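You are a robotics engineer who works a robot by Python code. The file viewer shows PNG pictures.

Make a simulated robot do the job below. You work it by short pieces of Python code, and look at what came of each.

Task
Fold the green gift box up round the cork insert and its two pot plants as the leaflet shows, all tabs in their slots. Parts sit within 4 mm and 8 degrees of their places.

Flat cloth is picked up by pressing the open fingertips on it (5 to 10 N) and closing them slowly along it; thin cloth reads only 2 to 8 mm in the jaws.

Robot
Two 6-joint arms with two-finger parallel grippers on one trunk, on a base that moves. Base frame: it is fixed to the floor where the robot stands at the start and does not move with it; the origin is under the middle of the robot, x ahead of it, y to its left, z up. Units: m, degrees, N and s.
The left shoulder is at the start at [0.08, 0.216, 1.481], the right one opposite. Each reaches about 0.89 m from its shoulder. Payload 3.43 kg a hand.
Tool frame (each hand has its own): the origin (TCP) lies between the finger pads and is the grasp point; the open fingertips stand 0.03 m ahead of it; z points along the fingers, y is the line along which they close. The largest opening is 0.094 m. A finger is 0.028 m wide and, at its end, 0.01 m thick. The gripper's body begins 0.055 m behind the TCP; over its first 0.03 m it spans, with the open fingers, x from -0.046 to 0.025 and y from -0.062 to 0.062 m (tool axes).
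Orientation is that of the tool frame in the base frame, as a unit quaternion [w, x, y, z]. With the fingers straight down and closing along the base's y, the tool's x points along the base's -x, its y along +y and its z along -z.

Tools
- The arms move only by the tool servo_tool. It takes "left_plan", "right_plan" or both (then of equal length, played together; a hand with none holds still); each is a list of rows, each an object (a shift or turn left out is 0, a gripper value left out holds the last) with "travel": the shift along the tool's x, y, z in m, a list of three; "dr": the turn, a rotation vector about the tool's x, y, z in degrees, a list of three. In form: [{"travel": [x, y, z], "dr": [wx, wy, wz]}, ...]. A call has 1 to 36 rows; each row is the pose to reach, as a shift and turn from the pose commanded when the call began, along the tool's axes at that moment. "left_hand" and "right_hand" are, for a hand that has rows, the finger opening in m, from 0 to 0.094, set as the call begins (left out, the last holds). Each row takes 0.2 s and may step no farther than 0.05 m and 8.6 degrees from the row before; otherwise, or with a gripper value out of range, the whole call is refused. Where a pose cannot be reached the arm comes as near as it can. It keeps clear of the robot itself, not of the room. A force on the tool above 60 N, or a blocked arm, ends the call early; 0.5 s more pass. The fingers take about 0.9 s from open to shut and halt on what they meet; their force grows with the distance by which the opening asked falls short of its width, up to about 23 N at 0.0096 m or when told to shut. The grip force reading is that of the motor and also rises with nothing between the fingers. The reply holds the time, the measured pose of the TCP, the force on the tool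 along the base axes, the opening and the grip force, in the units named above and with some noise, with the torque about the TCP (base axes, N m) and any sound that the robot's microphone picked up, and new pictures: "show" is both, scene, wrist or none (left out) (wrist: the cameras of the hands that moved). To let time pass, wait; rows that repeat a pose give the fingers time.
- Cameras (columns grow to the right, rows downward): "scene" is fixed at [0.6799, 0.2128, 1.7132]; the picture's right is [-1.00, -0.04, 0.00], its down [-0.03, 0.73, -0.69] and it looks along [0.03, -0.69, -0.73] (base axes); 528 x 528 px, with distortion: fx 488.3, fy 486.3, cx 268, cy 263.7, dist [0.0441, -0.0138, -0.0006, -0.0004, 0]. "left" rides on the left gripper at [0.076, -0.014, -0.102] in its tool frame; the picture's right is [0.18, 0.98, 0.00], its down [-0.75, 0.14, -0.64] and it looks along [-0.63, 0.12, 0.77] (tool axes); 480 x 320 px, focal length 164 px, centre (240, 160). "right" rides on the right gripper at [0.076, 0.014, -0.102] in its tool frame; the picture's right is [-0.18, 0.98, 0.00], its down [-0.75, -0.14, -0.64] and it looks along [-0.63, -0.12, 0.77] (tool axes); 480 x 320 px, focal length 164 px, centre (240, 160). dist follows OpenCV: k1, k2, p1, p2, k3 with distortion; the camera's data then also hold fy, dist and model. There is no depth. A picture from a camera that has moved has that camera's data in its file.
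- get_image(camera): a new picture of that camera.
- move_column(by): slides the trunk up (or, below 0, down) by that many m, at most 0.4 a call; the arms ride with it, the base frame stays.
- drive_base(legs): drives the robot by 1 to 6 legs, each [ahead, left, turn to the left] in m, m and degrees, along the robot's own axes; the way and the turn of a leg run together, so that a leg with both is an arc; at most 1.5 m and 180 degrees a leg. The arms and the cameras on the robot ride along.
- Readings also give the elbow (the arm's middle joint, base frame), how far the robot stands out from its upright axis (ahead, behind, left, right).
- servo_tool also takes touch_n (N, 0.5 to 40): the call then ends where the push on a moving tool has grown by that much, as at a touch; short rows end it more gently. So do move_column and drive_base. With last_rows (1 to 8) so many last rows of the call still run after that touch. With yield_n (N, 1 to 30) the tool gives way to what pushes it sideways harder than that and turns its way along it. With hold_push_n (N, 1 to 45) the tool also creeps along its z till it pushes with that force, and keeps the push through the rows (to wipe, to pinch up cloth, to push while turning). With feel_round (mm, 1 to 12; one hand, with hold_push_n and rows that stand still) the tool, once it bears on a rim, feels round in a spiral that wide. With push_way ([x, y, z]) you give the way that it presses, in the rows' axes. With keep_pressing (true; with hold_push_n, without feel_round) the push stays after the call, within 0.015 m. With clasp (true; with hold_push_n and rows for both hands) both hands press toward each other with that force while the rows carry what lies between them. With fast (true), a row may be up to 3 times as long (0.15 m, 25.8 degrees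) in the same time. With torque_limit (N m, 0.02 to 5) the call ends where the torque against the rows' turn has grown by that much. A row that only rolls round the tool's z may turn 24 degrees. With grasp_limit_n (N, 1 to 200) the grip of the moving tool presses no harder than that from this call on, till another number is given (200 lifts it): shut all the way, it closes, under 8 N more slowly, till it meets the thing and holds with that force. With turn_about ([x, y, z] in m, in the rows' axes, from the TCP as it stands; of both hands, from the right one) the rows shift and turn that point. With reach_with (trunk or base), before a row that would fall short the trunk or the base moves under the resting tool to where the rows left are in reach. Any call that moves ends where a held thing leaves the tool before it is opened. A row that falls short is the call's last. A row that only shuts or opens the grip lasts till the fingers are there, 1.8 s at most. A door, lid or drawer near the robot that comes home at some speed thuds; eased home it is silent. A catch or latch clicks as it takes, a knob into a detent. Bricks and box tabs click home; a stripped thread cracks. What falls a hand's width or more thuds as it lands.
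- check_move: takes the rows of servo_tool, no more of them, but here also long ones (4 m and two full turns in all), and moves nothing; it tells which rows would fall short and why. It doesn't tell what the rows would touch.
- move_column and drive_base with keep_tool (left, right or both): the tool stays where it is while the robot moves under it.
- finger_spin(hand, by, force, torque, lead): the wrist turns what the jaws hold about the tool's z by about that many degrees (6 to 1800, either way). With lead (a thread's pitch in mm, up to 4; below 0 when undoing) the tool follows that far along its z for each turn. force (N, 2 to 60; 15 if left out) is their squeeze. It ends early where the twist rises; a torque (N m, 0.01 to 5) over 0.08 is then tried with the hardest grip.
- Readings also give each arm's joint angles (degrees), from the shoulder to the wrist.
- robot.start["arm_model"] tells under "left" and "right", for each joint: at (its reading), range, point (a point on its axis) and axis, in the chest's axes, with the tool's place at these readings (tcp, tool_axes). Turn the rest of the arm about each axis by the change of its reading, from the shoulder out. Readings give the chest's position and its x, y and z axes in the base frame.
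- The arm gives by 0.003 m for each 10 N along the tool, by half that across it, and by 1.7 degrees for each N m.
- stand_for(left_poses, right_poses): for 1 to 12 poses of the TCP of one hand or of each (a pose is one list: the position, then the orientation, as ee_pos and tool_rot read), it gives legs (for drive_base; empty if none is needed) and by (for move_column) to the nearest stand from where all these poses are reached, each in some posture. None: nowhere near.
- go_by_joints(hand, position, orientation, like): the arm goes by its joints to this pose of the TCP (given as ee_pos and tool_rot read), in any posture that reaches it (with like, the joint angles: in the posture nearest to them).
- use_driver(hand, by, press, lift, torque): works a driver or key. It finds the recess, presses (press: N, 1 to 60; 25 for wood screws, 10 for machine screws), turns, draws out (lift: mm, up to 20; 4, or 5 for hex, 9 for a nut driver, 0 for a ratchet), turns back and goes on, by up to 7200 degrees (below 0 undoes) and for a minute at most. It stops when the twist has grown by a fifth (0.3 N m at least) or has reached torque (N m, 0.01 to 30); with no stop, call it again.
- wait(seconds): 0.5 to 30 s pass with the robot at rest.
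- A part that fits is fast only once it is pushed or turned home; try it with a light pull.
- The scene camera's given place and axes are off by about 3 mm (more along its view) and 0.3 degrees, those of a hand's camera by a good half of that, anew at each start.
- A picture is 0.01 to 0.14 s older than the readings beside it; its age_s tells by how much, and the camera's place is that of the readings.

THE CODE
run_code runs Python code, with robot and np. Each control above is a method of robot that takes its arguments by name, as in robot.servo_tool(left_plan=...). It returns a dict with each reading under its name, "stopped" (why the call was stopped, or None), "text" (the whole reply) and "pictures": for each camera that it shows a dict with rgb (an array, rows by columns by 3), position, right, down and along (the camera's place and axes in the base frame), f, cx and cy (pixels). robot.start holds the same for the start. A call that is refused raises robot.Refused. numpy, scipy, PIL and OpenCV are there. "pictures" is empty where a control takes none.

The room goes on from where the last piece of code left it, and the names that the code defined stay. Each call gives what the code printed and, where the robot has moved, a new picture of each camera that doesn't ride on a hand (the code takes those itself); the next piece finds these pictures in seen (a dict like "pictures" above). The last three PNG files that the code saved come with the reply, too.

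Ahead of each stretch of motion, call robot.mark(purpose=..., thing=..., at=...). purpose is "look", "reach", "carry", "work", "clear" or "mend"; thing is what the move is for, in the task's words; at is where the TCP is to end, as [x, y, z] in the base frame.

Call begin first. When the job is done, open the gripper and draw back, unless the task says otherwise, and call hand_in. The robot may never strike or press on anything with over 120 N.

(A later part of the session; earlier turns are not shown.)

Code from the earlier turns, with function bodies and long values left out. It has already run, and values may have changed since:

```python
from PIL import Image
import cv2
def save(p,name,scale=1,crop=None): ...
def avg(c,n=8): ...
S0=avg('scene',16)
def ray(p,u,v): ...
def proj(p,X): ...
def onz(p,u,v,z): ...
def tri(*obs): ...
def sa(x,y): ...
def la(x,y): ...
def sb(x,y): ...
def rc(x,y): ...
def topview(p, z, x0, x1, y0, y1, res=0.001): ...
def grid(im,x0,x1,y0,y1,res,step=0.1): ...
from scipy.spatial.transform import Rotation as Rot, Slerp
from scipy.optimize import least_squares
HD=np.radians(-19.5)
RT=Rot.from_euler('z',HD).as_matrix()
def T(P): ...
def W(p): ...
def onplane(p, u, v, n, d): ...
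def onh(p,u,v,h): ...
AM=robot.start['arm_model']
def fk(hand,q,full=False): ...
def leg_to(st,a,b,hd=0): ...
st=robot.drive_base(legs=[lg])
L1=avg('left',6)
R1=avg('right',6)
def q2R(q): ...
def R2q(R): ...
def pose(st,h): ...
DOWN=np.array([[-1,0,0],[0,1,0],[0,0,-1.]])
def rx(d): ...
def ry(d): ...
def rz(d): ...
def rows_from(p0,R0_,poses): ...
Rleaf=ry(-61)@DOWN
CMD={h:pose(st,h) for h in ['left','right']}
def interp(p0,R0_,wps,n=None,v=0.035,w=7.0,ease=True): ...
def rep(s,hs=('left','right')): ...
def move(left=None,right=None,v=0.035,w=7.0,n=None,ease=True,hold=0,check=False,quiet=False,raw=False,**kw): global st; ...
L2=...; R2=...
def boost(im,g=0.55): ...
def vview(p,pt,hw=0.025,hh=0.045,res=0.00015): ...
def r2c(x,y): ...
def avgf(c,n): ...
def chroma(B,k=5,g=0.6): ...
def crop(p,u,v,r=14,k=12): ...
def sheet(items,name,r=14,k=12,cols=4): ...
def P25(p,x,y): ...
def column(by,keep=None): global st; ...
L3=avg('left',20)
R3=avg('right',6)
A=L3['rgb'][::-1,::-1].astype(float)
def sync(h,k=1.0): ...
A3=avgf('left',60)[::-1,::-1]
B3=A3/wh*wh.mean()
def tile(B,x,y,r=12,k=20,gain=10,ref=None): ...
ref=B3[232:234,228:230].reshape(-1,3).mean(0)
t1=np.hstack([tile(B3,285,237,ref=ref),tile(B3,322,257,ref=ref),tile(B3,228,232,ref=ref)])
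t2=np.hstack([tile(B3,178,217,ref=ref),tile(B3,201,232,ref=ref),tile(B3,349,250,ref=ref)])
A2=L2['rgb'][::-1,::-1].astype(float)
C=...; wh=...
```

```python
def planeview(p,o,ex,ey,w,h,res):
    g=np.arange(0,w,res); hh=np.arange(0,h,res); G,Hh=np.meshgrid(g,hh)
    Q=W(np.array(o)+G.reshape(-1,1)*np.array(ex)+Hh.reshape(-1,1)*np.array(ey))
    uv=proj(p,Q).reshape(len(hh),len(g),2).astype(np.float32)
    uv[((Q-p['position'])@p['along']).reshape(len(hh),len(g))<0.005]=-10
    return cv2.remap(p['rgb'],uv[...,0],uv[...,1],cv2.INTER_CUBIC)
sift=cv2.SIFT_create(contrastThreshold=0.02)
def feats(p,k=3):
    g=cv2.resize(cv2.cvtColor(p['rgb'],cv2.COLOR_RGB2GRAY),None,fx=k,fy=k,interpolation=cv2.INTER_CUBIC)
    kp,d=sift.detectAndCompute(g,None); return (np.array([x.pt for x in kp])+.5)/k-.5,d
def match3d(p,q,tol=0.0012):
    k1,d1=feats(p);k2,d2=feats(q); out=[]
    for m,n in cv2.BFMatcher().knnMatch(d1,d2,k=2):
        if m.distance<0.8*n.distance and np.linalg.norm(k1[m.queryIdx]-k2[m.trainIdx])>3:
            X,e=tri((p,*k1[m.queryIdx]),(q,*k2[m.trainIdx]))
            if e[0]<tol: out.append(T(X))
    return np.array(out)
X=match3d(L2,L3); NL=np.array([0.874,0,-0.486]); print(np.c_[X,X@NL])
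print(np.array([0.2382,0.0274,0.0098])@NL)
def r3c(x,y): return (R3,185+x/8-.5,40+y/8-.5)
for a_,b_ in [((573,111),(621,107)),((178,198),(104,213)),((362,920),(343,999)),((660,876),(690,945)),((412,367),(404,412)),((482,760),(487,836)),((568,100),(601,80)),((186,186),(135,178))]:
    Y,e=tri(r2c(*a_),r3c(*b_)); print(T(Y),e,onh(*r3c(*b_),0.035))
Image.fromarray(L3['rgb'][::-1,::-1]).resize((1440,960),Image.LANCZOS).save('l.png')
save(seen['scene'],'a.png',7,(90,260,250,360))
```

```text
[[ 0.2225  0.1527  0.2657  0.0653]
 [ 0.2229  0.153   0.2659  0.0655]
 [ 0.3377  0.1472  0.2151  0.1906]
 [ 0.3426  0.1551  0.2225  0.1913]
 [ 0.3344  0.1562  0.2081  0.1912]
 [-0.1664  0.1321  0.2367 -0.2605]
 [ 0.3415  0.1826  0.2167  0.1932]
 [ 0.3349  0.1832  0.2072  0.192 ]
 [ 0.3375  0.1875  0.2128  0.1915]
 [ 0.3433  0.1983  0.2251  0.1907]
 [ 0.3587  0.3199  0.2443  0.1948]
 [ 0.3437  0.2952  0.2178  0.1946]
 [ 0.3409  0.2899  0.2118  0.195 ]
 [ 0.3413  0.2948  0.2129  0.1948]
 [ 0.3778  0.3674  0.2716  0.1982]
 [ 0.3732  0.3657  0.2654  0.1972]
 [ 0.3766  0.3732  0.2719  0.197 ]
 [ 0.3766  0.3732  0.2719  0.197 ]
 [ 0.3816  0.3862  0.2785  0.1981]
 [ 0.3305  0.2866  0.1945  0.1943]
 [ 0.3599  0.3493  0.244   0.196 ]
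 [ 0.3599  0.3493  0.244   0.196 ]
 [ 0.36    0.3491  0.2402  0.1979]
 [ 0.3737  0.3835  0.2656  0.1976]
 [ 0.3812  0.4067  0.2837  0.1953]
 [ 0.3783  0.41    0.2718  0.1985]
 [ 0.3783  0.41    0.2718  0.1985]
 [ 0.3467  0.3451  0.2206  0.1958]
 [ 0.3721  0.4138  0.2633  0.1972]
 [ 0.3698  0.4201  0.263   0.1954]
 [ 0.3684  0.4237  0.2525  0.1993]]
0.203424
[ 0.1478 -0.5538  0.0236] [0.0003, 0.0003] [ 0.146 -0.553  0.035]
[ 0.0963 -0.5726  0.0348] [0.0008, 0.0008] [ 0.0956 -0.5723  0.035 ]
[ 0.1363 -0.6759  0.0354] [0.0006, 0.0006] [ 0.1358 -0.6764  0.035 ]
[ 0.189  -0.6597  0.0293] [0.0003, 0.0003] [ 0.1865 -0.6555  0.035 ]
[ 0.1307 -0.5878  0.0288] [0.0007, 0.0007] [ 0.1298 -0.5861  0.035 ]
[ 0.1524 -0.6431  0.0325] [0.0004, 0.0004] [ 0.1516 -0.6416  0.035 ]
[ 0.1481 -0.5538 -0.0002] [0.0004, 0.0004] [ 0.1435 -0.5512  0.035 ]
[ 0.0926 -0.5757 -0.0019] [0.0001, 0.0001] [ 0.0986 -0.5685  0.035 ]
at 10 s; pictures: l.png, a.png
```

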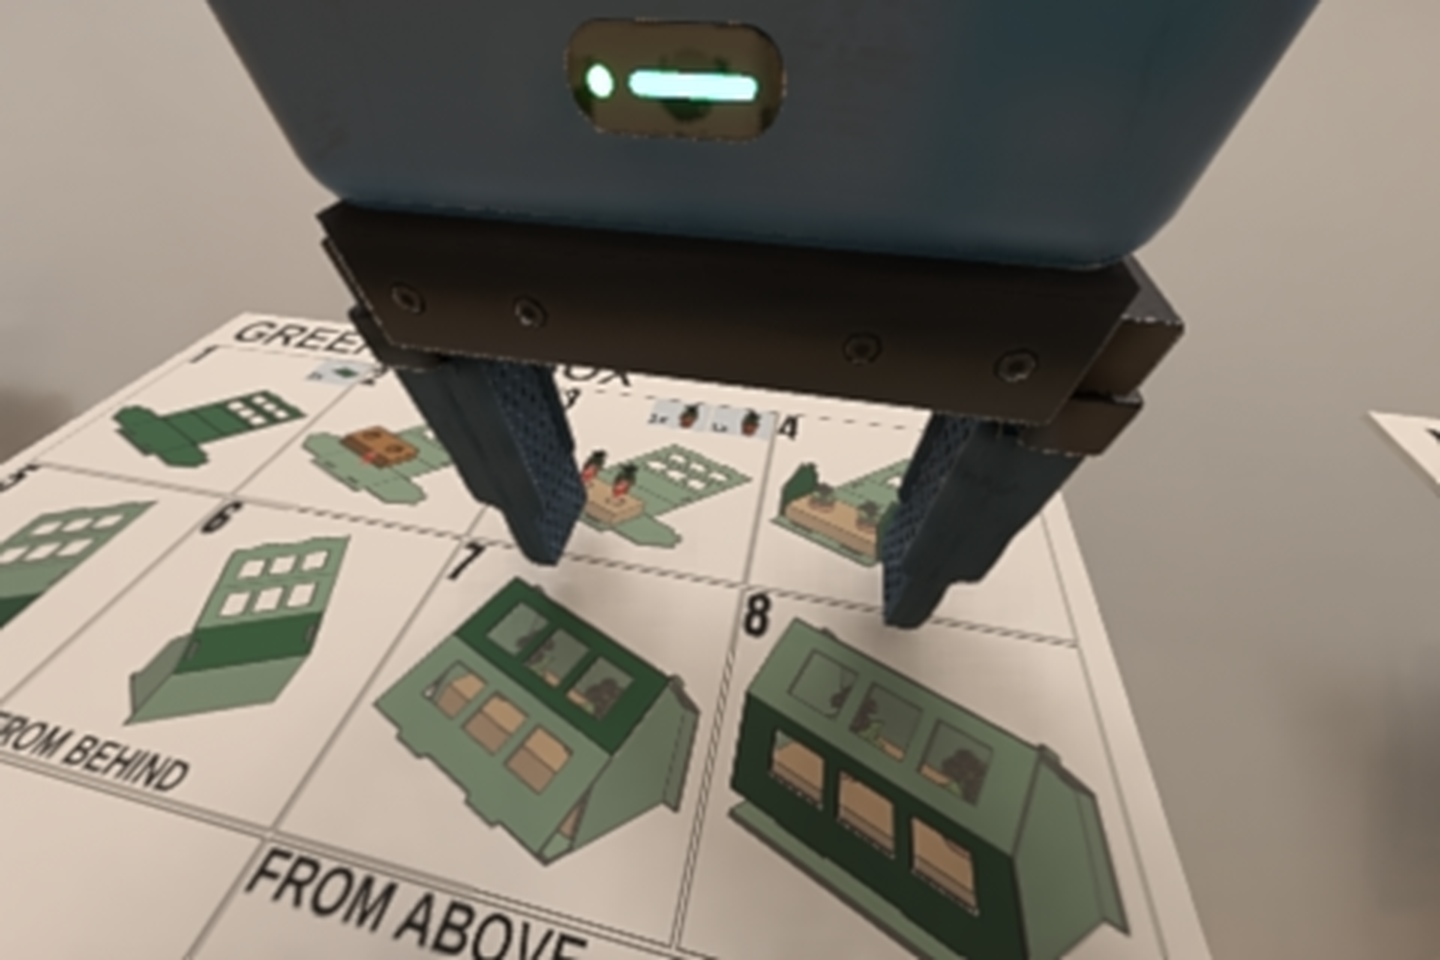

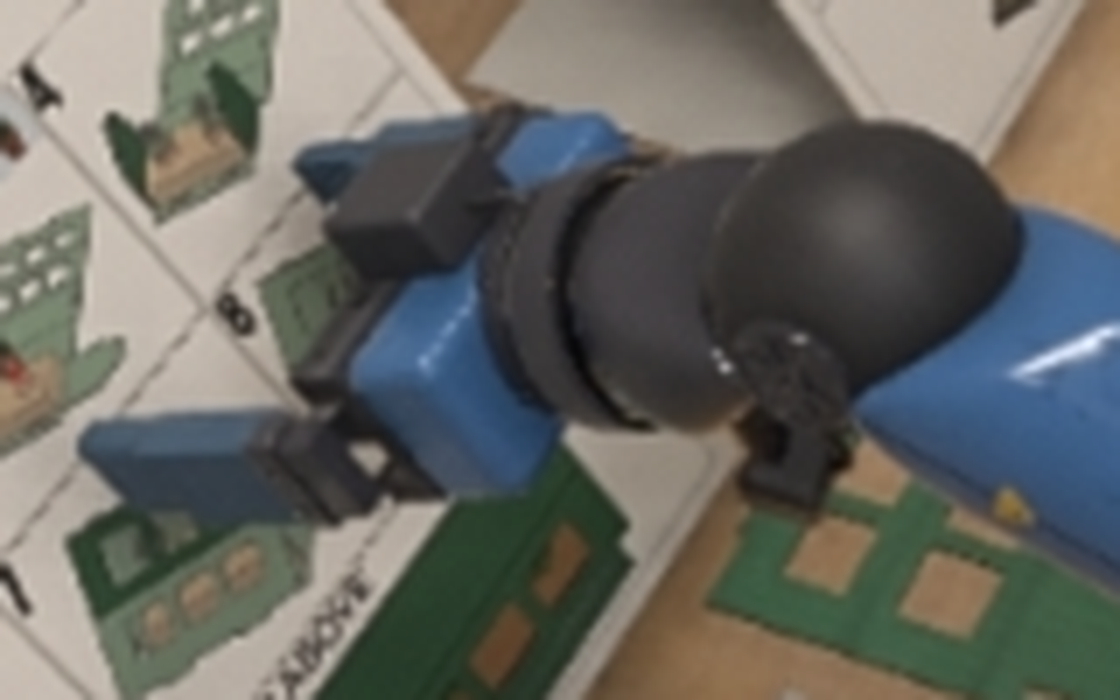

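```python
CMD['left']=(CMD['left'][0]+[-0.0005,0.0023,0.0008],CMD['left'][1])
CMD['right']=(CMD['right'][0]+[-0.001,0.0023,0.0034],CMD['right'][1]@Rot.from_rotvec(np.radians([-0.3,-0.15,-0.45])).as_matrix())
tl=onplane(L3,479-288,319-237,NL,0.191); trr=onplane(L3,479-322,319-257,NL,0.191); ed=onplane(L3,479-1140/3,319-740/3,NL,0.191); print(tl,trr,ed)
tg=(tl+trr)/2
Nn=NL/np.linalg.norm(NL); Rc=np.c_[[0,1,0],np.cross(Nn,[0,1,0]),Nn]
camp=tg-0.065*Nn+np.array([0,0.008,0])
tcp=camp-Rc@np.array([0.076,-0.014,-0.102]); print(tcp, 'finger edge b',tcp[1]+0.014)
pre=tcp-0.095*Nn
Lw=[(CMD['left'][0]-0.025*Nn+[0,-0.015,0],Rleaf),(pre,Rc),(tcp,Rc)]
move(Lw,check=True,w=8)
print(onh(L1,679/2.5-.5,290/2.5-.5,0.01))
```

```text
[0.304  0.0917 0.1536] [0.2993 0.0662 0.1452] [0.307  0.0202 0.1592]
[0.3408 0.0109 0.1437] finger edge b 0.02494785909716493
16 every row is in reach
[0.2363 0.0283 0.01  ]
at 10 s; pictures: scene
```

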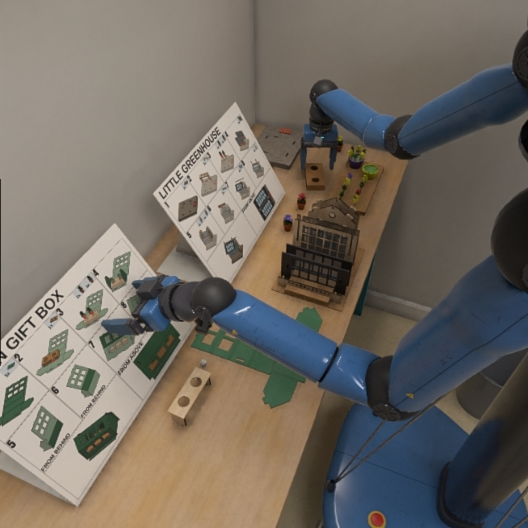

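```python
def chest_T(s=None):
    s=s or st
    return T(s['chest position']), rz(s['robot x, y, heading'][2]-np.degrees(HD))
def ik(h,p,R,q0=None,ch=None):
    cp,cR=ch or chest_T(); pc=cR.T@(np.array(p)-cp); Rc_=cR.T@R
    q0=np.array(q0 if q0 is not None else st[h+'_joint angles'],float); idx=[0,1,3,4,5,6]
    rg=np.array(AM[h]['range'])[idx]
    def f(x):
        q=np.zeros(7);q[idx]=x; P,Rt=fk(h,q)
        return np.r_[(P-pc)*1000,np.degrees(Rot.from_matrix(Rc_.T@Rt).as_rotvec())*2]
    s=least_squares(f,np.clip(q0[idx],rg[:,0]+.01,rg[:,1]-.01),bounds=(rg[:,0],rg[:,1]),max_nfev=60)
    q=np.zeros(7);q[idx]=s.x
    pts=[cR@x+cp for x in fk(h,q,True)[2]]
    return q,np.linalg.norm(s.fun),pts
def boxpts(x0,x1,y0,y1,z0,z1,n=3):
    return np.array([[x,y,z,0] for x in np.linspace(x0,x1,n) for y in np.linspace(y0,y1,n) for z in np.linspace(z0,z1,n)])
def handpts(h,gap=0.0):
    s=-1 if h=='left' else 1; g=gap/2
    return np.vstack([boxpts(-.014,.014,-g-.010,g+.010,0.015,0.03),boxpts(-.015,.015,-g-.016,g+.016,-0.055,0.012,4),boxpts(-.046,.025,-.058,.058,-0.085,-0.055,4),
      boxpts(-.03,.03,-.06,.06,-0.125,-0.085,4),boxpts(-.072,-.03,-.02,.02,-0.125,-0.08),[[0,0,-0.135,0.048],[0,0,-0.205,0.056],[0.085,s*0.016,-0.113,0.032]]])
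CAM={'left':(np.array([0.076,-0.014,-0.102]),np.array([0.1848,0.9828,0]),np.array([-0.753,0.1416,-0.6428]),np.array([-0.6317,0.1188,0.766])),
     'right':(np.array([0.076,0.014,-0.102]),np.array([-0.1848,0.9828,0]),np.array([-0.753,-0.1416,-0.6428]),np.array([-0.6317,-0.1188,0.766]))}
def vcam(h,p,R):
    c,r_,d_,a_=CAM[h]; return dict(position=W(p+R@c),right=RT@R@r_,down=RT@R@d_,along=RT@R@a_,f=163.9,cx=240.,cy=160.)
UL=np.array([0.486,0,0.874]); HP=handpts('left')
def cost(x,show=False):
    p=x[:3]; R=Rleaf@Rot.from_rotvec(x[3:]).as_matrix(); c=vcam('left',p,R); J=0; info=[]
    for t in (tl,trr):
        if (W(t)-c['position'])@c['along']<0.02: return 1e3
        uv=proj(c,W(np.array([t,t+[0,0.001,0],t+UL*0.001]))); sv=np.linalg.svd(uv[1:]-uv[0])[1]
        J-=np.log(sv[1])*1.5+np.log(sv[0])*.5
        J+=(max(0,35-uv[0,0])+max(0,uv[0,0]-445)+max(0,28-uv[0,1])+max(0,uv[0,1]-105))*0.2; info+=[uv[0],sv]
    Q=p+HP[:,:3]@R.T; dn=0.190-Q@Nn; db=np.maximum(0,0.018-Q[:,1])
    d1=np.where(dn>0,np.hypot(dn,db),np.where(db>0,db,dn))-HP[:,3]
    dn2=0.175-Q@Nn; db2=np.maximum(0,Q[:,1]+0.085)
    d2=np.where(dn2>0,np.hypot(dn2,db2),np.where(db2>0,db2,dn2))-HP[:,3]
    d3=Q[:,2]-HP[:,3]-0.06
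    cl=min(d1.min(),d2.min(),d3.min()); J+=max(0,0.016-cl)*1000+0.25*np.linalg.norm(x[3:])**2
    if show: print(p,np.degrees(x[3:]),info,'clear',d1.min(),d2.min(),d3.min(),J)
    return J
from scipy.optimize import minimize
rng=np.random.default_rng(0); res=[]
for i in range(25):
    rv=rng.normal(0,0.5,3); R=Rleaf@Rot.from_rotvec(rv).as_matrix(); p=tg-R@np.array([0.05,0,0.04])
    s=minimize(cost,np.r_[p,rv],method='Nelder-Mead',options=dict(maxfev=1200,initial_simplex=np.r_[p,rv]+np.vstack([np.zeros(6),np.diag([.02]*3+[.3]*3)]))); res.append((s.fun,s.x))
res.sort(key=lambda a:a[0])
for f_,x in res[:6]:
    cost(x,True); print('   ',ik('left',x[:3],Rleaf@Rot.from_rotvec(x[3:]).as_matrix())[:2])
```

```text
[ 0.2983 -0.0009  0.2042] [ 48.2477 -27.4084  41.7739] [array([445.0002,  31.4397]), array([8.429 , 4.6067]), array([313.9941,  28.0015]), array([3.7104, 3.339 ])] clear 0.015999984784359537 0.05107491786444477 0.0523121382855275 -5.453757701427579
    (array([  -0.4712,   21.2828,    0.    ,   68.7867,   76.0685,  -55.6037,
       -106.5226]), np.float64(1.614317435420689e-13))
[0.2997 0.1127 0.239 ] [-49.3357 -36.0028  11.3036] [array([151.4344,  27.9996]), array([3.2329, 2.8303]), array([35.4218, 28.3948]), array([6.9252, 4.2756])] clear 0.016000011996094132 0.08745203997306969 0.03294405778545459 -5.00039040136615
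    (array([ -22.4564,   26.1481,    0.    ,   49.3774, -113.3066,  -70.8407,
         94.3001]), np.float64(1.0781644685750756e-12))
[0.2907 0.0125 0.2179] [ 49.3135 -35.9043  29.1865] [array([444.9994,  65.4447]), array([6.3659, 3.557 ]), array([338.362 ,  28.0027]), array([3.4875, 3.3572])] clear 0.016000019005117216 0.06968081865027433 0.03799001393797333 -4.921887329017006
    (array([   1.4374,   20.1116,    0.    ,   64.9987,   94.5153,  -56.5122,
       -114.0602]), np.float64(6.030126866465484e-13))
[0.3014 0.1011 0.2423] [-46.9773 -39.3948  21.1215] [array([142.8378,  28.0021]), array([3.3144, 2.9793]), array([35.0022, 50.4609]), array([6.2111, 3.8205])] clear 0.016004360884658536 0.08494280989609679 0.031471428725340686 -4.840210962332373
    (array([ -21.7507,   24.8262,    0.    ,   48.8548, -122.0678,  -67.5637,
         93.0812]), np.float64(3.7907942886201395e-13))
[0.3018 0.0944 0.2437] [-41.8136 -44.1242  26.3713] [array([139.1611,  28.0014]), array([3.3168, 3.1873]), array([35.    , 60.9633]), array([5.9272, 3.4444])] clear 0.016001392545892196 0.09175608618649449 0.029982607790579416 -4.74875390395872
    (array([ -20.0453,   22.3642,    0.    ,   50.7194, -131.0973,  -62.4578,
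         97.0593]), np.float64(3.115751440474895e-13))
[0.2878 0.1117 0.2383] [-58.5141 -35.2311   9.4449] [array([140.4417,  28.001 ]), array([3.133 , 2.5061]), array([36.0922, 31.5771]), array([6.1905, 4.2671])] clear 0.016000818825066376 0.06712297334582157 0.0301303128636093 -4.674944993326276
    (array([ -24.1836,   32.3706,    0.    ,   37.6666, -111.5276,  -83.2061,
         96.7297]), np.float64(2.4428684502086305e-13))
at 10 s; pictures: none, as the robot has not moved
```

```python
x=res[0][1]; pf=x[:3]; Rf=Rleaf@Rot.from_rotvec(x[3:]).as_matrix()
Rm=Rleaf@Rot.from_rotvec(0.5*x[3:]).as_matrix()
Lw=[((CMD['left'][0]+pf)/2-0.025*Nn,Rm),(pf-0.008*Nn,Rf),(pf,Rf)]
n=interp(*CMD['left'],Lw)
for i,(p,R) in enumerate(interp(*CMD['left'],Lw,n)):
    hp=handpts('left',0.094 if i<5 else 0); Q=p+hp[:,:3]@R.T; dn=0.190-Q@Nn; db=np.maximum(0,0.018-Q[:,1])
    print(round((np.where(dn>0,np.hypot(dn,db),np.where(db>0,db,dn))-hp[:,3]).min(),4),end=' ')
cs=np.array([onh(*r3c(*x),0.033) for x in [(621,107),(104,213),(343,999),(690,945)]]); cc=cs.mean(0); ax=(cs[2]+cs[3]-cs[0]-cs[1])/2; yawc=np.degrees(np.arctan2(ax[1],ax[0])); print(cc,yawc,np.linalg.norm(ax))
Rw=[([cc[0],cc[1],0.046],rz(yawc)@DOWN)]
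c=move(Lw,Rw,check=True)
if 'every row is in reach' in c['text']:
    robot.mark(purpose='look',thing='leaflet',at=W(pf).tolist())
    move(Lw,Rw,left_hand=0.0)
    L4=avg('left',4); A4=avgf('left',50); R4=avg('right',6)
    boost(Image.fromarray(A4.astype(np.uint8)).crop((270,0,480,110)).resize((1470,770),Image.LANCZOS),0.7).save('l.png'); save(R4,'r.png',2.5)
```

```text
0.0091 0.008 0.0073 0.0072 0.0075 0.0243 0.0201 0.0162 0.0125 0.0163 0.0176 0.016 [ 0.1412 -0.6153  0.033 ] -68.67433787055833 0.11238412732782288
12 every row is in reach
left p [ 0.2978 -0.0007  0.2033] err [-0.4575  0.1258 -0.9398] rot err 0.4 F [-0.1  0.4  0.3] gap 0.0001 grip 17.2 q [-0.5, 21.2, 0.0, 68.5, 76.8, -55.5, -107.3]
right p [ 0.1405 -0.6172  0.0445] err [-0.7222 -1.9096 -1.5   ] rot err 0.3 F [ 0.  -0.1 -0.7] gap 0.0748 grip 0.1 q [38.9, 39.9, 0.0, 38.3, 0.0, -78.3, 30.1]
t 12.9 stopped None chest [-0.3791 -0.0487  0.6054] {"left joints allow a turn about the tool's z of": [60.0, -280.0], "right joints allow a turn about the tool's z of": [140.0, -200.0]}
at 13 s; pictures: scene, l.png, r.png
```

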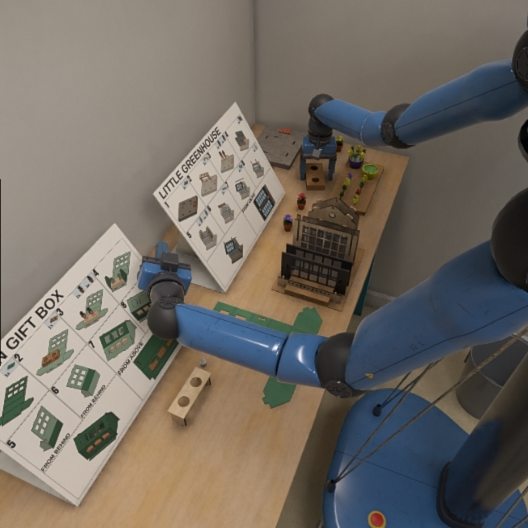

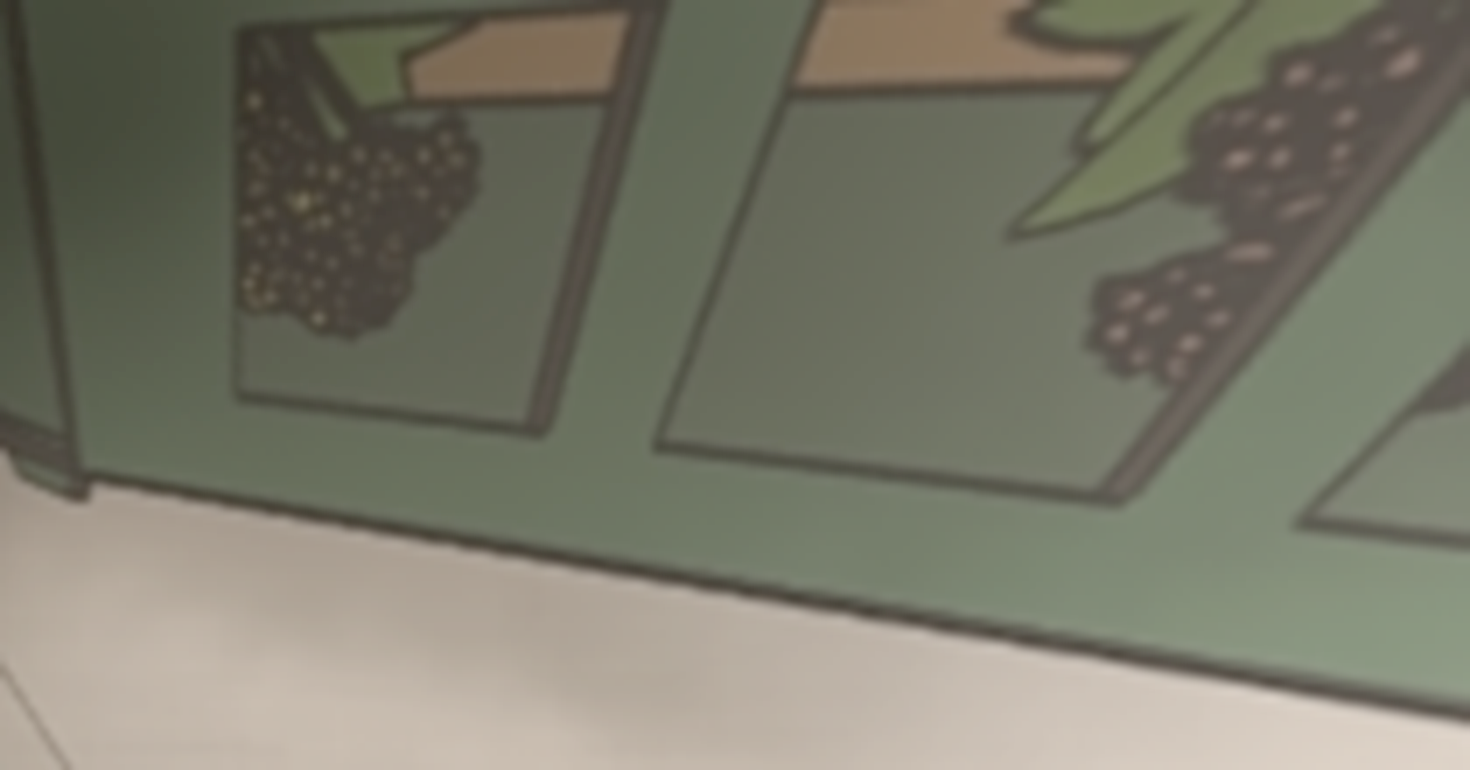

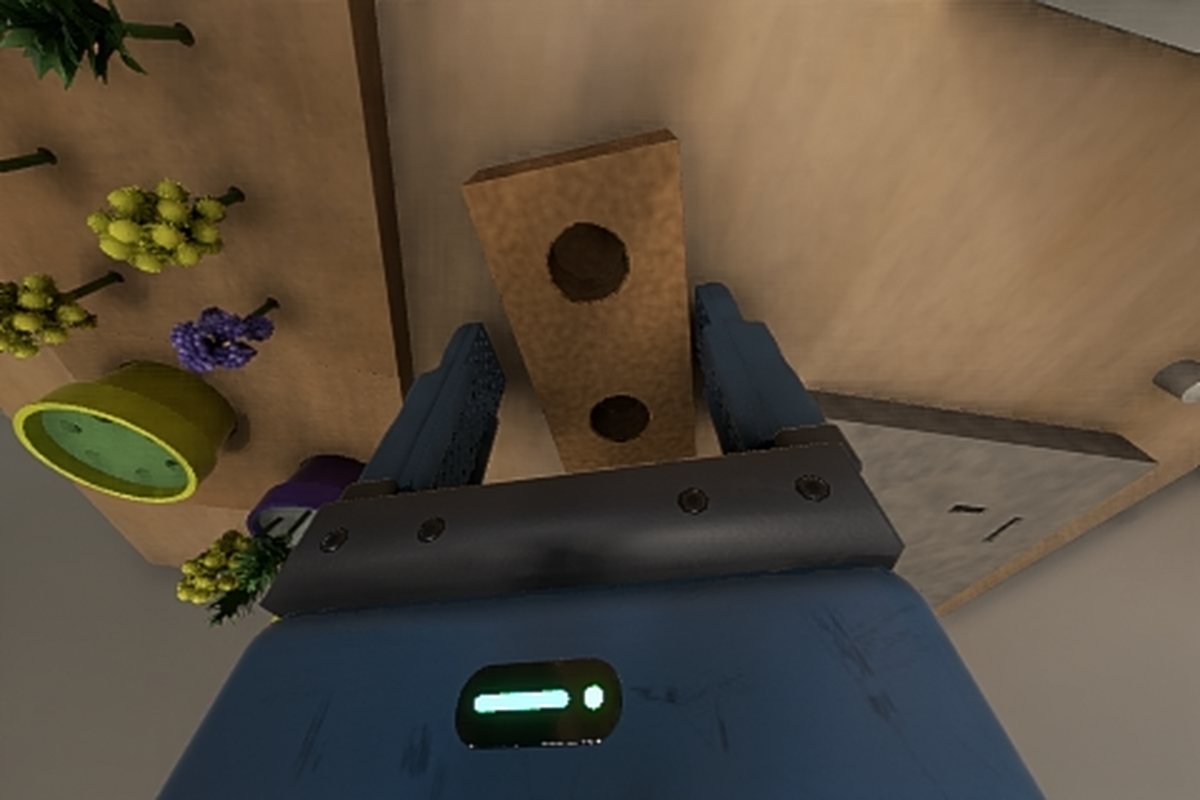

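```python
wh=A4[103:110,400:440].reshape(-1,3).mean(0); print('white',wh)
B4=A4/wh*wh.mean()
chroma(B4,3,0.8).crop((290,0,480,70)).resize((1520,560),Image.BICUBIC).save('a.png')
def stats(nm,poly):
    m=np.zeros(B4.shape[:2],np.uint8); cv2.fillPoly(m,[np.int32(np.round(np.array(poly)/7+[270,0]-.5))],1)
    px=B4[m>0]; y=px.mean(1); o=np.argsort(y); n=len(y)
    print(nm,n,'dark',px[o[:n//5]].mean(0),'mean',px.mean(0),'bright',px[o[-max(2,n//25):]].mean(0),'max',px[o[-1]])
stats('left big',[(1215,115),(1300,95),(1380,45),(1425,55),(1330,190),(1280,220),(1225,175)])
stats('left small',[(1110,295),(1190,270),(1235,305),(1185,365),(1110,345)])
stats('right',[(260,160),(440,140),(455,190),(380,290),(260,295)])
stats('cork',[(830,20),(980,20),(980,70),(820,70)])
stats('leaf',[(1120,180),(1240,50),(1260,70),(1150,180)])
stats('roof',[(600,470),(1100,540),(1100,600),(600,520)])
stats('edge',[(590,170),(600,170),(545,410),(535,410)])
# real blooms
for nm,p,(u,v) in [('pink',L1,(246,146)),('pinkR',R1,(416,195)),('red',R1,(239,172)),('yel',R2,(205,182)),('pinkS',S0,(176,290)),('redS',S0,(301,196))]:
    print(nm,p['rgb'][v-1:v+2,u-1:u+2].reshape(-1,3).mean(0))
C=B4
for y in range(14,26): print(' '.join('%3d(%3d,%3d)'%(C[y,x,1],round(C[y,x,0]-C[y,x,1]),round(C[y,x,2]-C[y,x,1])) for x in range(443,456)))
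```

```text
white [190.36   176.4374 162.2714]
left big 404 dark [53.1938 50.6804 49.1298] mean [60.3443 57.0473 55.5642] bright [90.1781 83.2529 82.2285] max [99.3139 90.4983 89.1175]
left small 189 dark [56.5952 54.1443 52.6674] mean [64.4959 61.0756 59.7315] bright [90.1422 84.8866 84.407 ] max [93.6812 88.3194 88.1394]
right 516 dark [36.9623 35.2032 30.7608] mean [42.0104 40.4134 35.859 ] bright [57.8077 56.8478 50.0264] max [75.6342 75.3653 63.4038]
cork 212 dark [99.613  85.0628 67.7008] mean [101.9322  87.2745  70.0776] bright [105.1319  90.6108  73.7664] max [105.4839  91.278   74.8369]
leaf 105 dark [57.0781 58.3141 50.6438] mean [72.8448 82.4992 63.675 ] bright [81.971 95.521 72.158] max [82.3231 95.9358 72.5112]
roof 621 dark [71.8877 85.9616 73.1514] mean [79.1231 95.0315 81.6608] bright [ 89.6712 108.1977  93.8496] max [ 90.5869 109.2097  95.0731]
edge 70 dark [45.1531 45.0121 40.4553] mean [48.2676 48.2161 43.8793] bright [53.3071 52.8257 49.2537] max [53.7333 52.8957 49.5145]
pink [173.6667 114.8889 102.1111]
pinkR [158.8889 107.2222  99.7778]
red [116.6667  41.6667  42.6667]
yel [120.     106.5556  28.4444]
pinkS [146.5556  94.      86.3333]
redS [115.4444  43.6667  40.4444]
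 71( -6,-15)  60( -3,-12)  55( -2, -9)  52( -1, -8)  50(  0, -6)  49(  1, -5)  50(  1, -3)  50(  1, -2)  50(  2, -2)  50(  2, -2)  50(  2, -2)  50(  2, -1)  50(  2, -1)
 58( -2, -9)  54(  1, -6)  51(  2, -5)  51(  3, -4)  55(  3, -3)  56(  3, -2)  54(  3, -2)  50(  3, -2)  49(  3, -2)  50(  3, -2)  51(  3, -2)  51(  2, -1)  51(  2, -1)
 60(  1, -5)  61(  2, -3)  55(  4, -2)  60(  4, -2)  67(  4, -1)  65(  4, -1)  57(  4, -2)  52(  4, -2)  59(  5, -2)  64(  5, -2)  60(  4, -1)  55(  3, -1)  51(  2, -1)
 59(  2, -2)  56(  3, -2)  54(  4, -2)  61(  4, -1)  63(  4, -1)  56(  4, -2)  52(  4, -2)  59(  5, -2)  77(  5, -1)  79(  5, -1)  65(  4, -1)  55(  3, -1)  51(  2, -1)
 52(  2, -2)  50(  3, -2)  50(  3, -2)  53(  3, -1)  51(  3, -2)  49(  3, -2)  52(  3, -2)  59(  4, -2)  68(  5, -1)  65(  5, -2)  55(  4, -2)  51(  3, -2)  51(  2, -1)
 50(  2, -1)  49(  2, -1)  49(  3, -1)  49(  3, -1)  49(  3, -2)  49(  3, -2)  51(  3, -2)  52(  3, -2)  53(  4, -2)  50(  4, -2)  49(  3, -2)  51(  2, -2)  52(  1, -1)
 50(  2, -1)  49(  2, -1)  49(  3, -2)  48(  4, -2)  49(  4, -2)  51(  4, -2)  51(  3, -2)  50(  3, -2)  49(  3, -2)  51(  4, -2)  53(  4, -2)  52(  3, -2)  52(  2, -2)
 50(  2, -2)  49(  3, -2)  53(  5, -2)  62(  7, -2)  65(  7, -2)  62(  6, -2)  56(  4, -2)  51(  4, -2)  53(  5, -2)  64(  5, -1)  69(  5, -1)  59(  4, -2)  53(  2, -2)
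 50(  2, -2)  53(  4, -2)  70(  6, -2)  90(  8, -1)  89(  8, -1)  74(  6, -1)  57(  5, -2)  53(  4, -2)  63(  5, -1)  81(  6,  0)  79(  6, -1)  60(  4, -2)  53(  3, -2)
 53(  2, -2)  59(  4, -2)  71(  6, -2)  80(  8, -1)  73(  7, -2)  60(  6, -2)  52(  4, -2)  54(  4, -1)  63(  5, -1)  73(  5, -1)  65(  5, -1)  54(  4, -2)  52(  3, -1)
 52(  2, -1)  54(  4, -2)  57(  5, -2)  57(  6, -2)  52(  6, -2)  50(  4, -2)  50(  3, -1)  51(  3, -1)  52(  4, -2)  55(  4, -2)  52(  4, -2)  51(  3, -1)  52(  2, -1)
 53(  2, -1)  54(  2, -1)  53(  3, -1)  51(  3, -1)  51(  3, -1)  51(  3, -1)  51(  2, -1)  52(  3, -1)  52(  3, -1)  51(  3, -2)  52(  3, -1)  54(  2, -1)  57(  2, -1)
at 13 s; pictures: a.png
```

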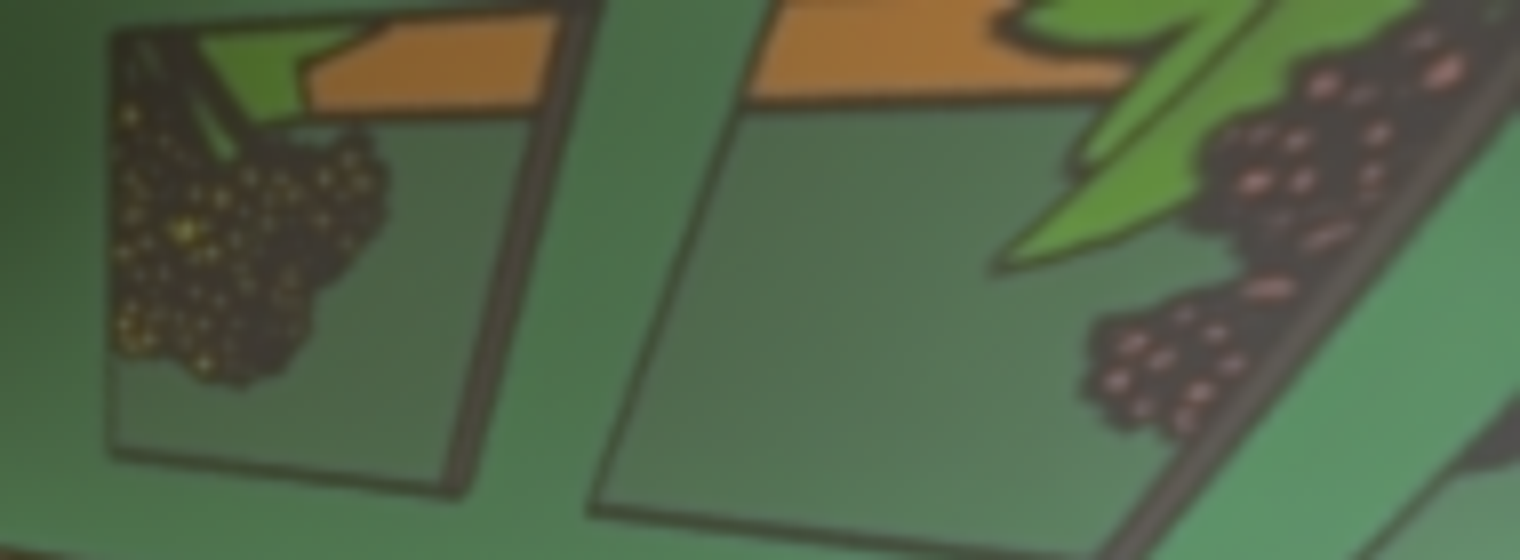

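```python
X,e=tri(P25(L1,615,364),P25(R1,1042,488)); print('pink bloom',T(X),e)
save(R4,'a.png',7,(170,40,300,200))
Rp=ry(-47)@DOWN; zp=Rp[:,2]
gp=np.array([T(X)[0],T(X)[1],0.035])
pre=gp-0.085*zp
Lw=[(CMD['left'][0]-0.03*Nn,CMD['left'][1]@Rot.from_rotvec(0.25*Rot.from_matrix(CMD['left'][1].T@Rp).as_rotvec()).as_matrix()),(pre+[0,0,0.02],Rp),(pre,Rp)]
def leafclear(h,p,R,gap):
    hp=handpts(h,gap); Q=p+hp[:,:3]@R.T; dn=0.190-Q@Nn; db=np.maximum(0,0.018-Q[:,1])
    d1=np.where(dn>0,np.hypot(dn,db),np.where(db>0,db,dn))-hp[:,3]
    dn2=0.175-Q@Nn; db2=np.maximum(0,Q[:,1]+0.085)
    d2=np.where(dn2>0,np.hypot(dn2,db2),np.where(db2>0,db2,dn2))-hp[:,3]
    return np.array([d1.min(),d2.min(),(Q[:,2]-hp[:,3]).min()])
for p,R in interp(*CMD['left'],Lw,interp(*CMD['left'],Lw)): print(p,leafclear('left',p,R,0.038))
move(Lw,check=True)
```

```text
pink bloom [ 0.3066 -0.0241  0.055 ] [0.0015, 0.0015]
[ 0.2937 -0.0009  0.2068] [0.0051 0.0471 0.1162]
[ 0.2845 -0.0009  0.2119] [0.0109 0.0507 0.1247]
[ 0.2753 -0.0009  0.217 ] [0.0186 0.0552 0.1341]
[ 0.27   -0.0026  0.2108] [0.0182 0.0528 0.133 ]
[ 0.2667 -0.0053  0.1984] [0.0157 0.0468 0.1265]
[ 0.2635 -0.008   0.186 ] [0.0137 0.0414 0.1208]
[ 0.2602 -0.0108  0.1736] [0.0123 0.037  0.1156]
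[ 0.257  -0.0135  0.1612] [0.0115 0.0338 0.111 ]
[ 0.2538 -0.0162  0.1489] [0.0114 0.0322 0.1068]
[ 0.2505 -0.0189  0.1365] [0.0118 0.0315 0.1029]
[ 0.2473 -0.0216  0.1241] [0.0128 0.0278 0.0938]
[ 0.2444 -0.0241  0.1096] [0.0131 0.0259 0.0789]
[ 0.2444 -0.0241  0.093 ] [0.0095 0.0259 0.0623]
13 every row is in reach
at 13 s; pictures: scene, a.png
```

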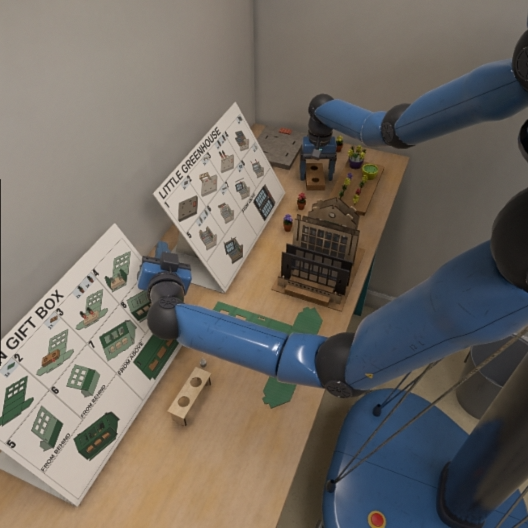

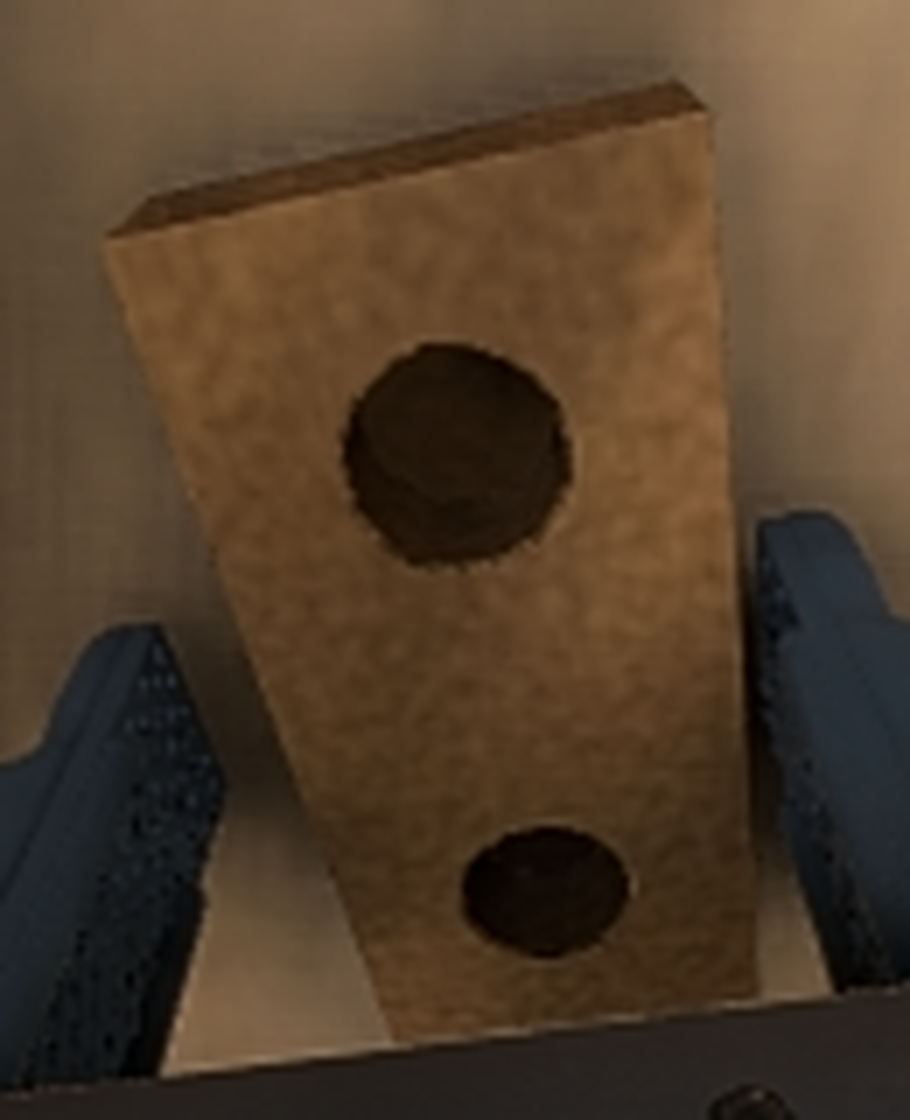

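```python
pre=gp-0.088*zp+[0,-0.006,0]
Lw=[(CMD['left'][0]-0.03*Nn+[0,-0.008,0],CMD['left'][1]@Rot.from_rotvec(0.15*Rot.from_matrix(CMD['left'][1].T@Rp).as_rotvec()).as_matrix()),(pre+[0,0,0.02],Rp),(pre,Rp)]
robot.mark(purpose='reach',thing='pink pot plant and cork insert',at=W(pre).tolist())
move(Lw,[CMD['right']],left_hand=0.040,right_hand=0.0,grasp_limit_n=12)
L5=avg('left',6); R5=avg('right',6); stR5=st
save(L5,'l.png',2.5); save(R5,'a.png',7,(170,40,300,200))
```

```text
left p [ 0.2408 -0.0279  0.0949] err [-1.365   2.1413 -0.1159] rot err 0.2 F [ 0.7  0.2 -0.2] gap 0.0402 grip 0.0 q [-26.7, 13.2, 0.0, 78.5, -25.0, -50.5, 35.2]
right p [ 0.1402 -0.6174  0.0444] err [-0.9716 -2.104  -1.6   ] rot err 0.2 F [ 0.4 -0.4  1.1] gap 0.055 grip 11.4 q [38.9, 39.8, 0.0, 38.3, 0.1, -78.2, 30.0]
t 15.8 stopped None chest [-0.3793 -0.0486  0.6054] {"left joints allow a turn about the tool's z of": [200.0, -130.0], "right joints allow a turn about the tool's z of": [140.0, -200.0]}
at 16 s; pictures: scene, l.png, a.png
```

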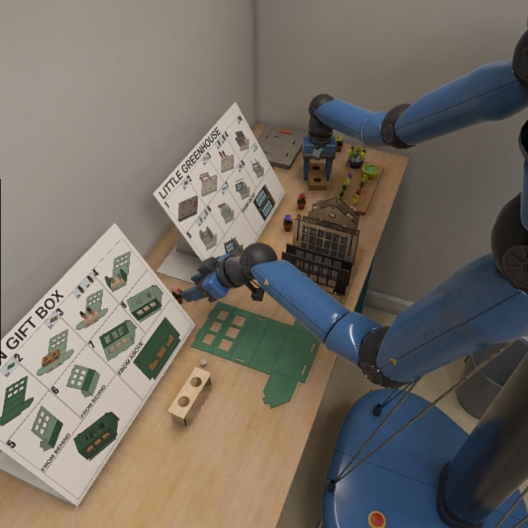

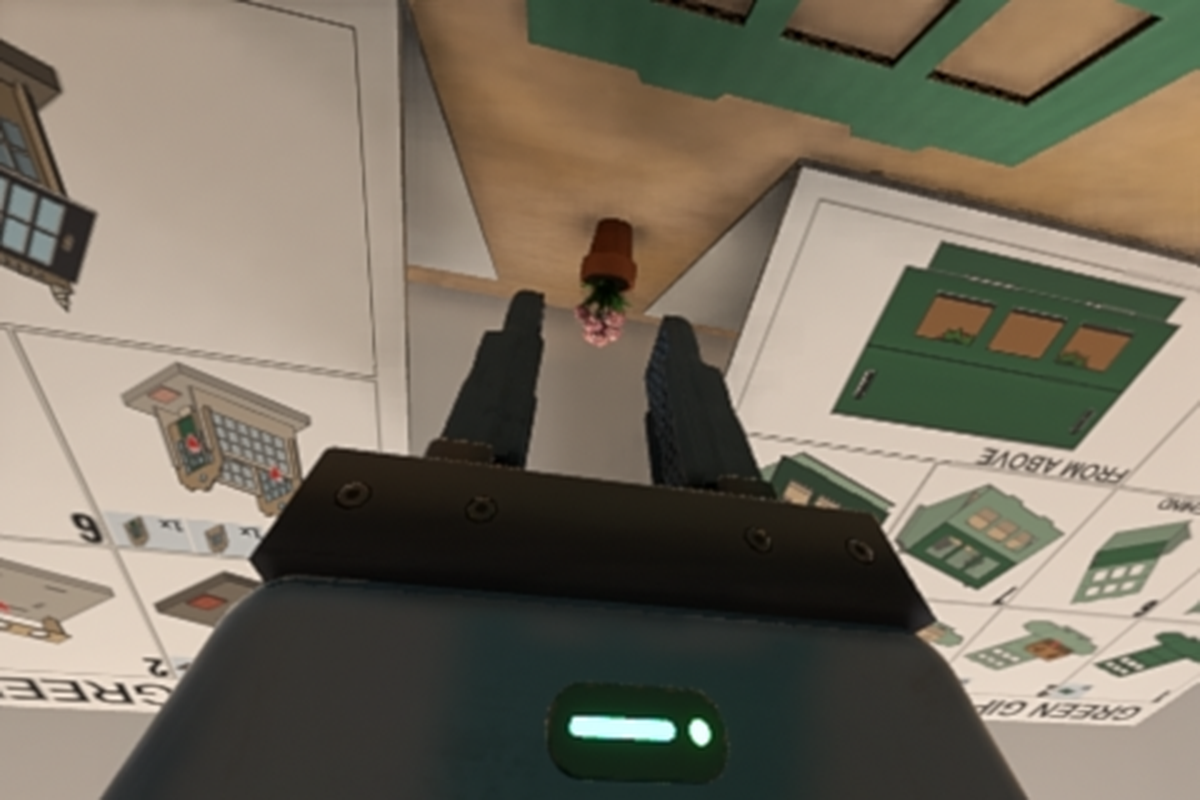

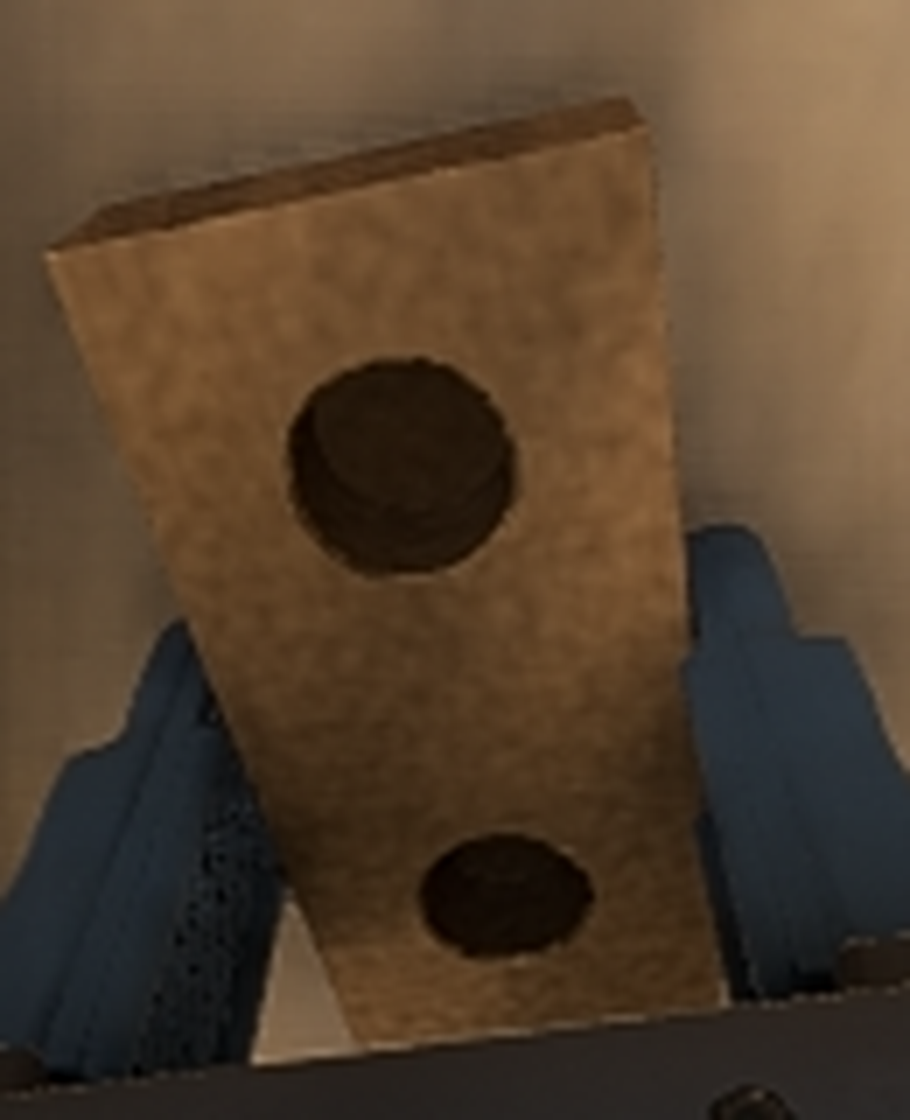

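```python
def gsheet(items,name,r=10,k=14,cols=5,g=0.5):
    ims=[]
    for p,u,v in items:
        c=crop(p,u,v,r,k).astype(float); c=(c-c.min())/(c.max()-c.min()+1e-6); ims.append((c**g*255).astype(np.uint8))
        ims[-1][0,:]=255; ims[-1][:,0]=255
    while len(ims)%cols: ims.append(np.zeros_like(ims[0]))
    Image.fromarray(np.vstack([np.hstack(ims[i:i+cols]) for i in range(0,len(ims),cols)])).save(name)
def I(p,x,y): return (p,int(round(x/2.5)),int(round(y/2.5)))
itL=[I(L1,353,495),I(L1,481,510),I(L1,758,539),I(L1,860,551),I(L5,325,449),I(L5,875,514),I(L1,460,279),I(L1,740,328),I(L5,542,293),I(L5,665,316)]
itR=[I(R2,333,540),I(R2,431,529),I(R2,693,501),I(R2,812,488),I(R5,322,505),I(R5,848,444),I(R2,458,328),I(R2,724,283),I(R3,482,323),I(R3,696,287)]
gsheet(itL+itR,'a.png',r=10,k=15)
boost(Image.fromarray(L5['rgb']).crop((195,75,295,155)).resize((1200,960),Image.BICUBIC),0.7).save('b.png')
```

```text
at 16 s; pictures: a.png, b.png
```

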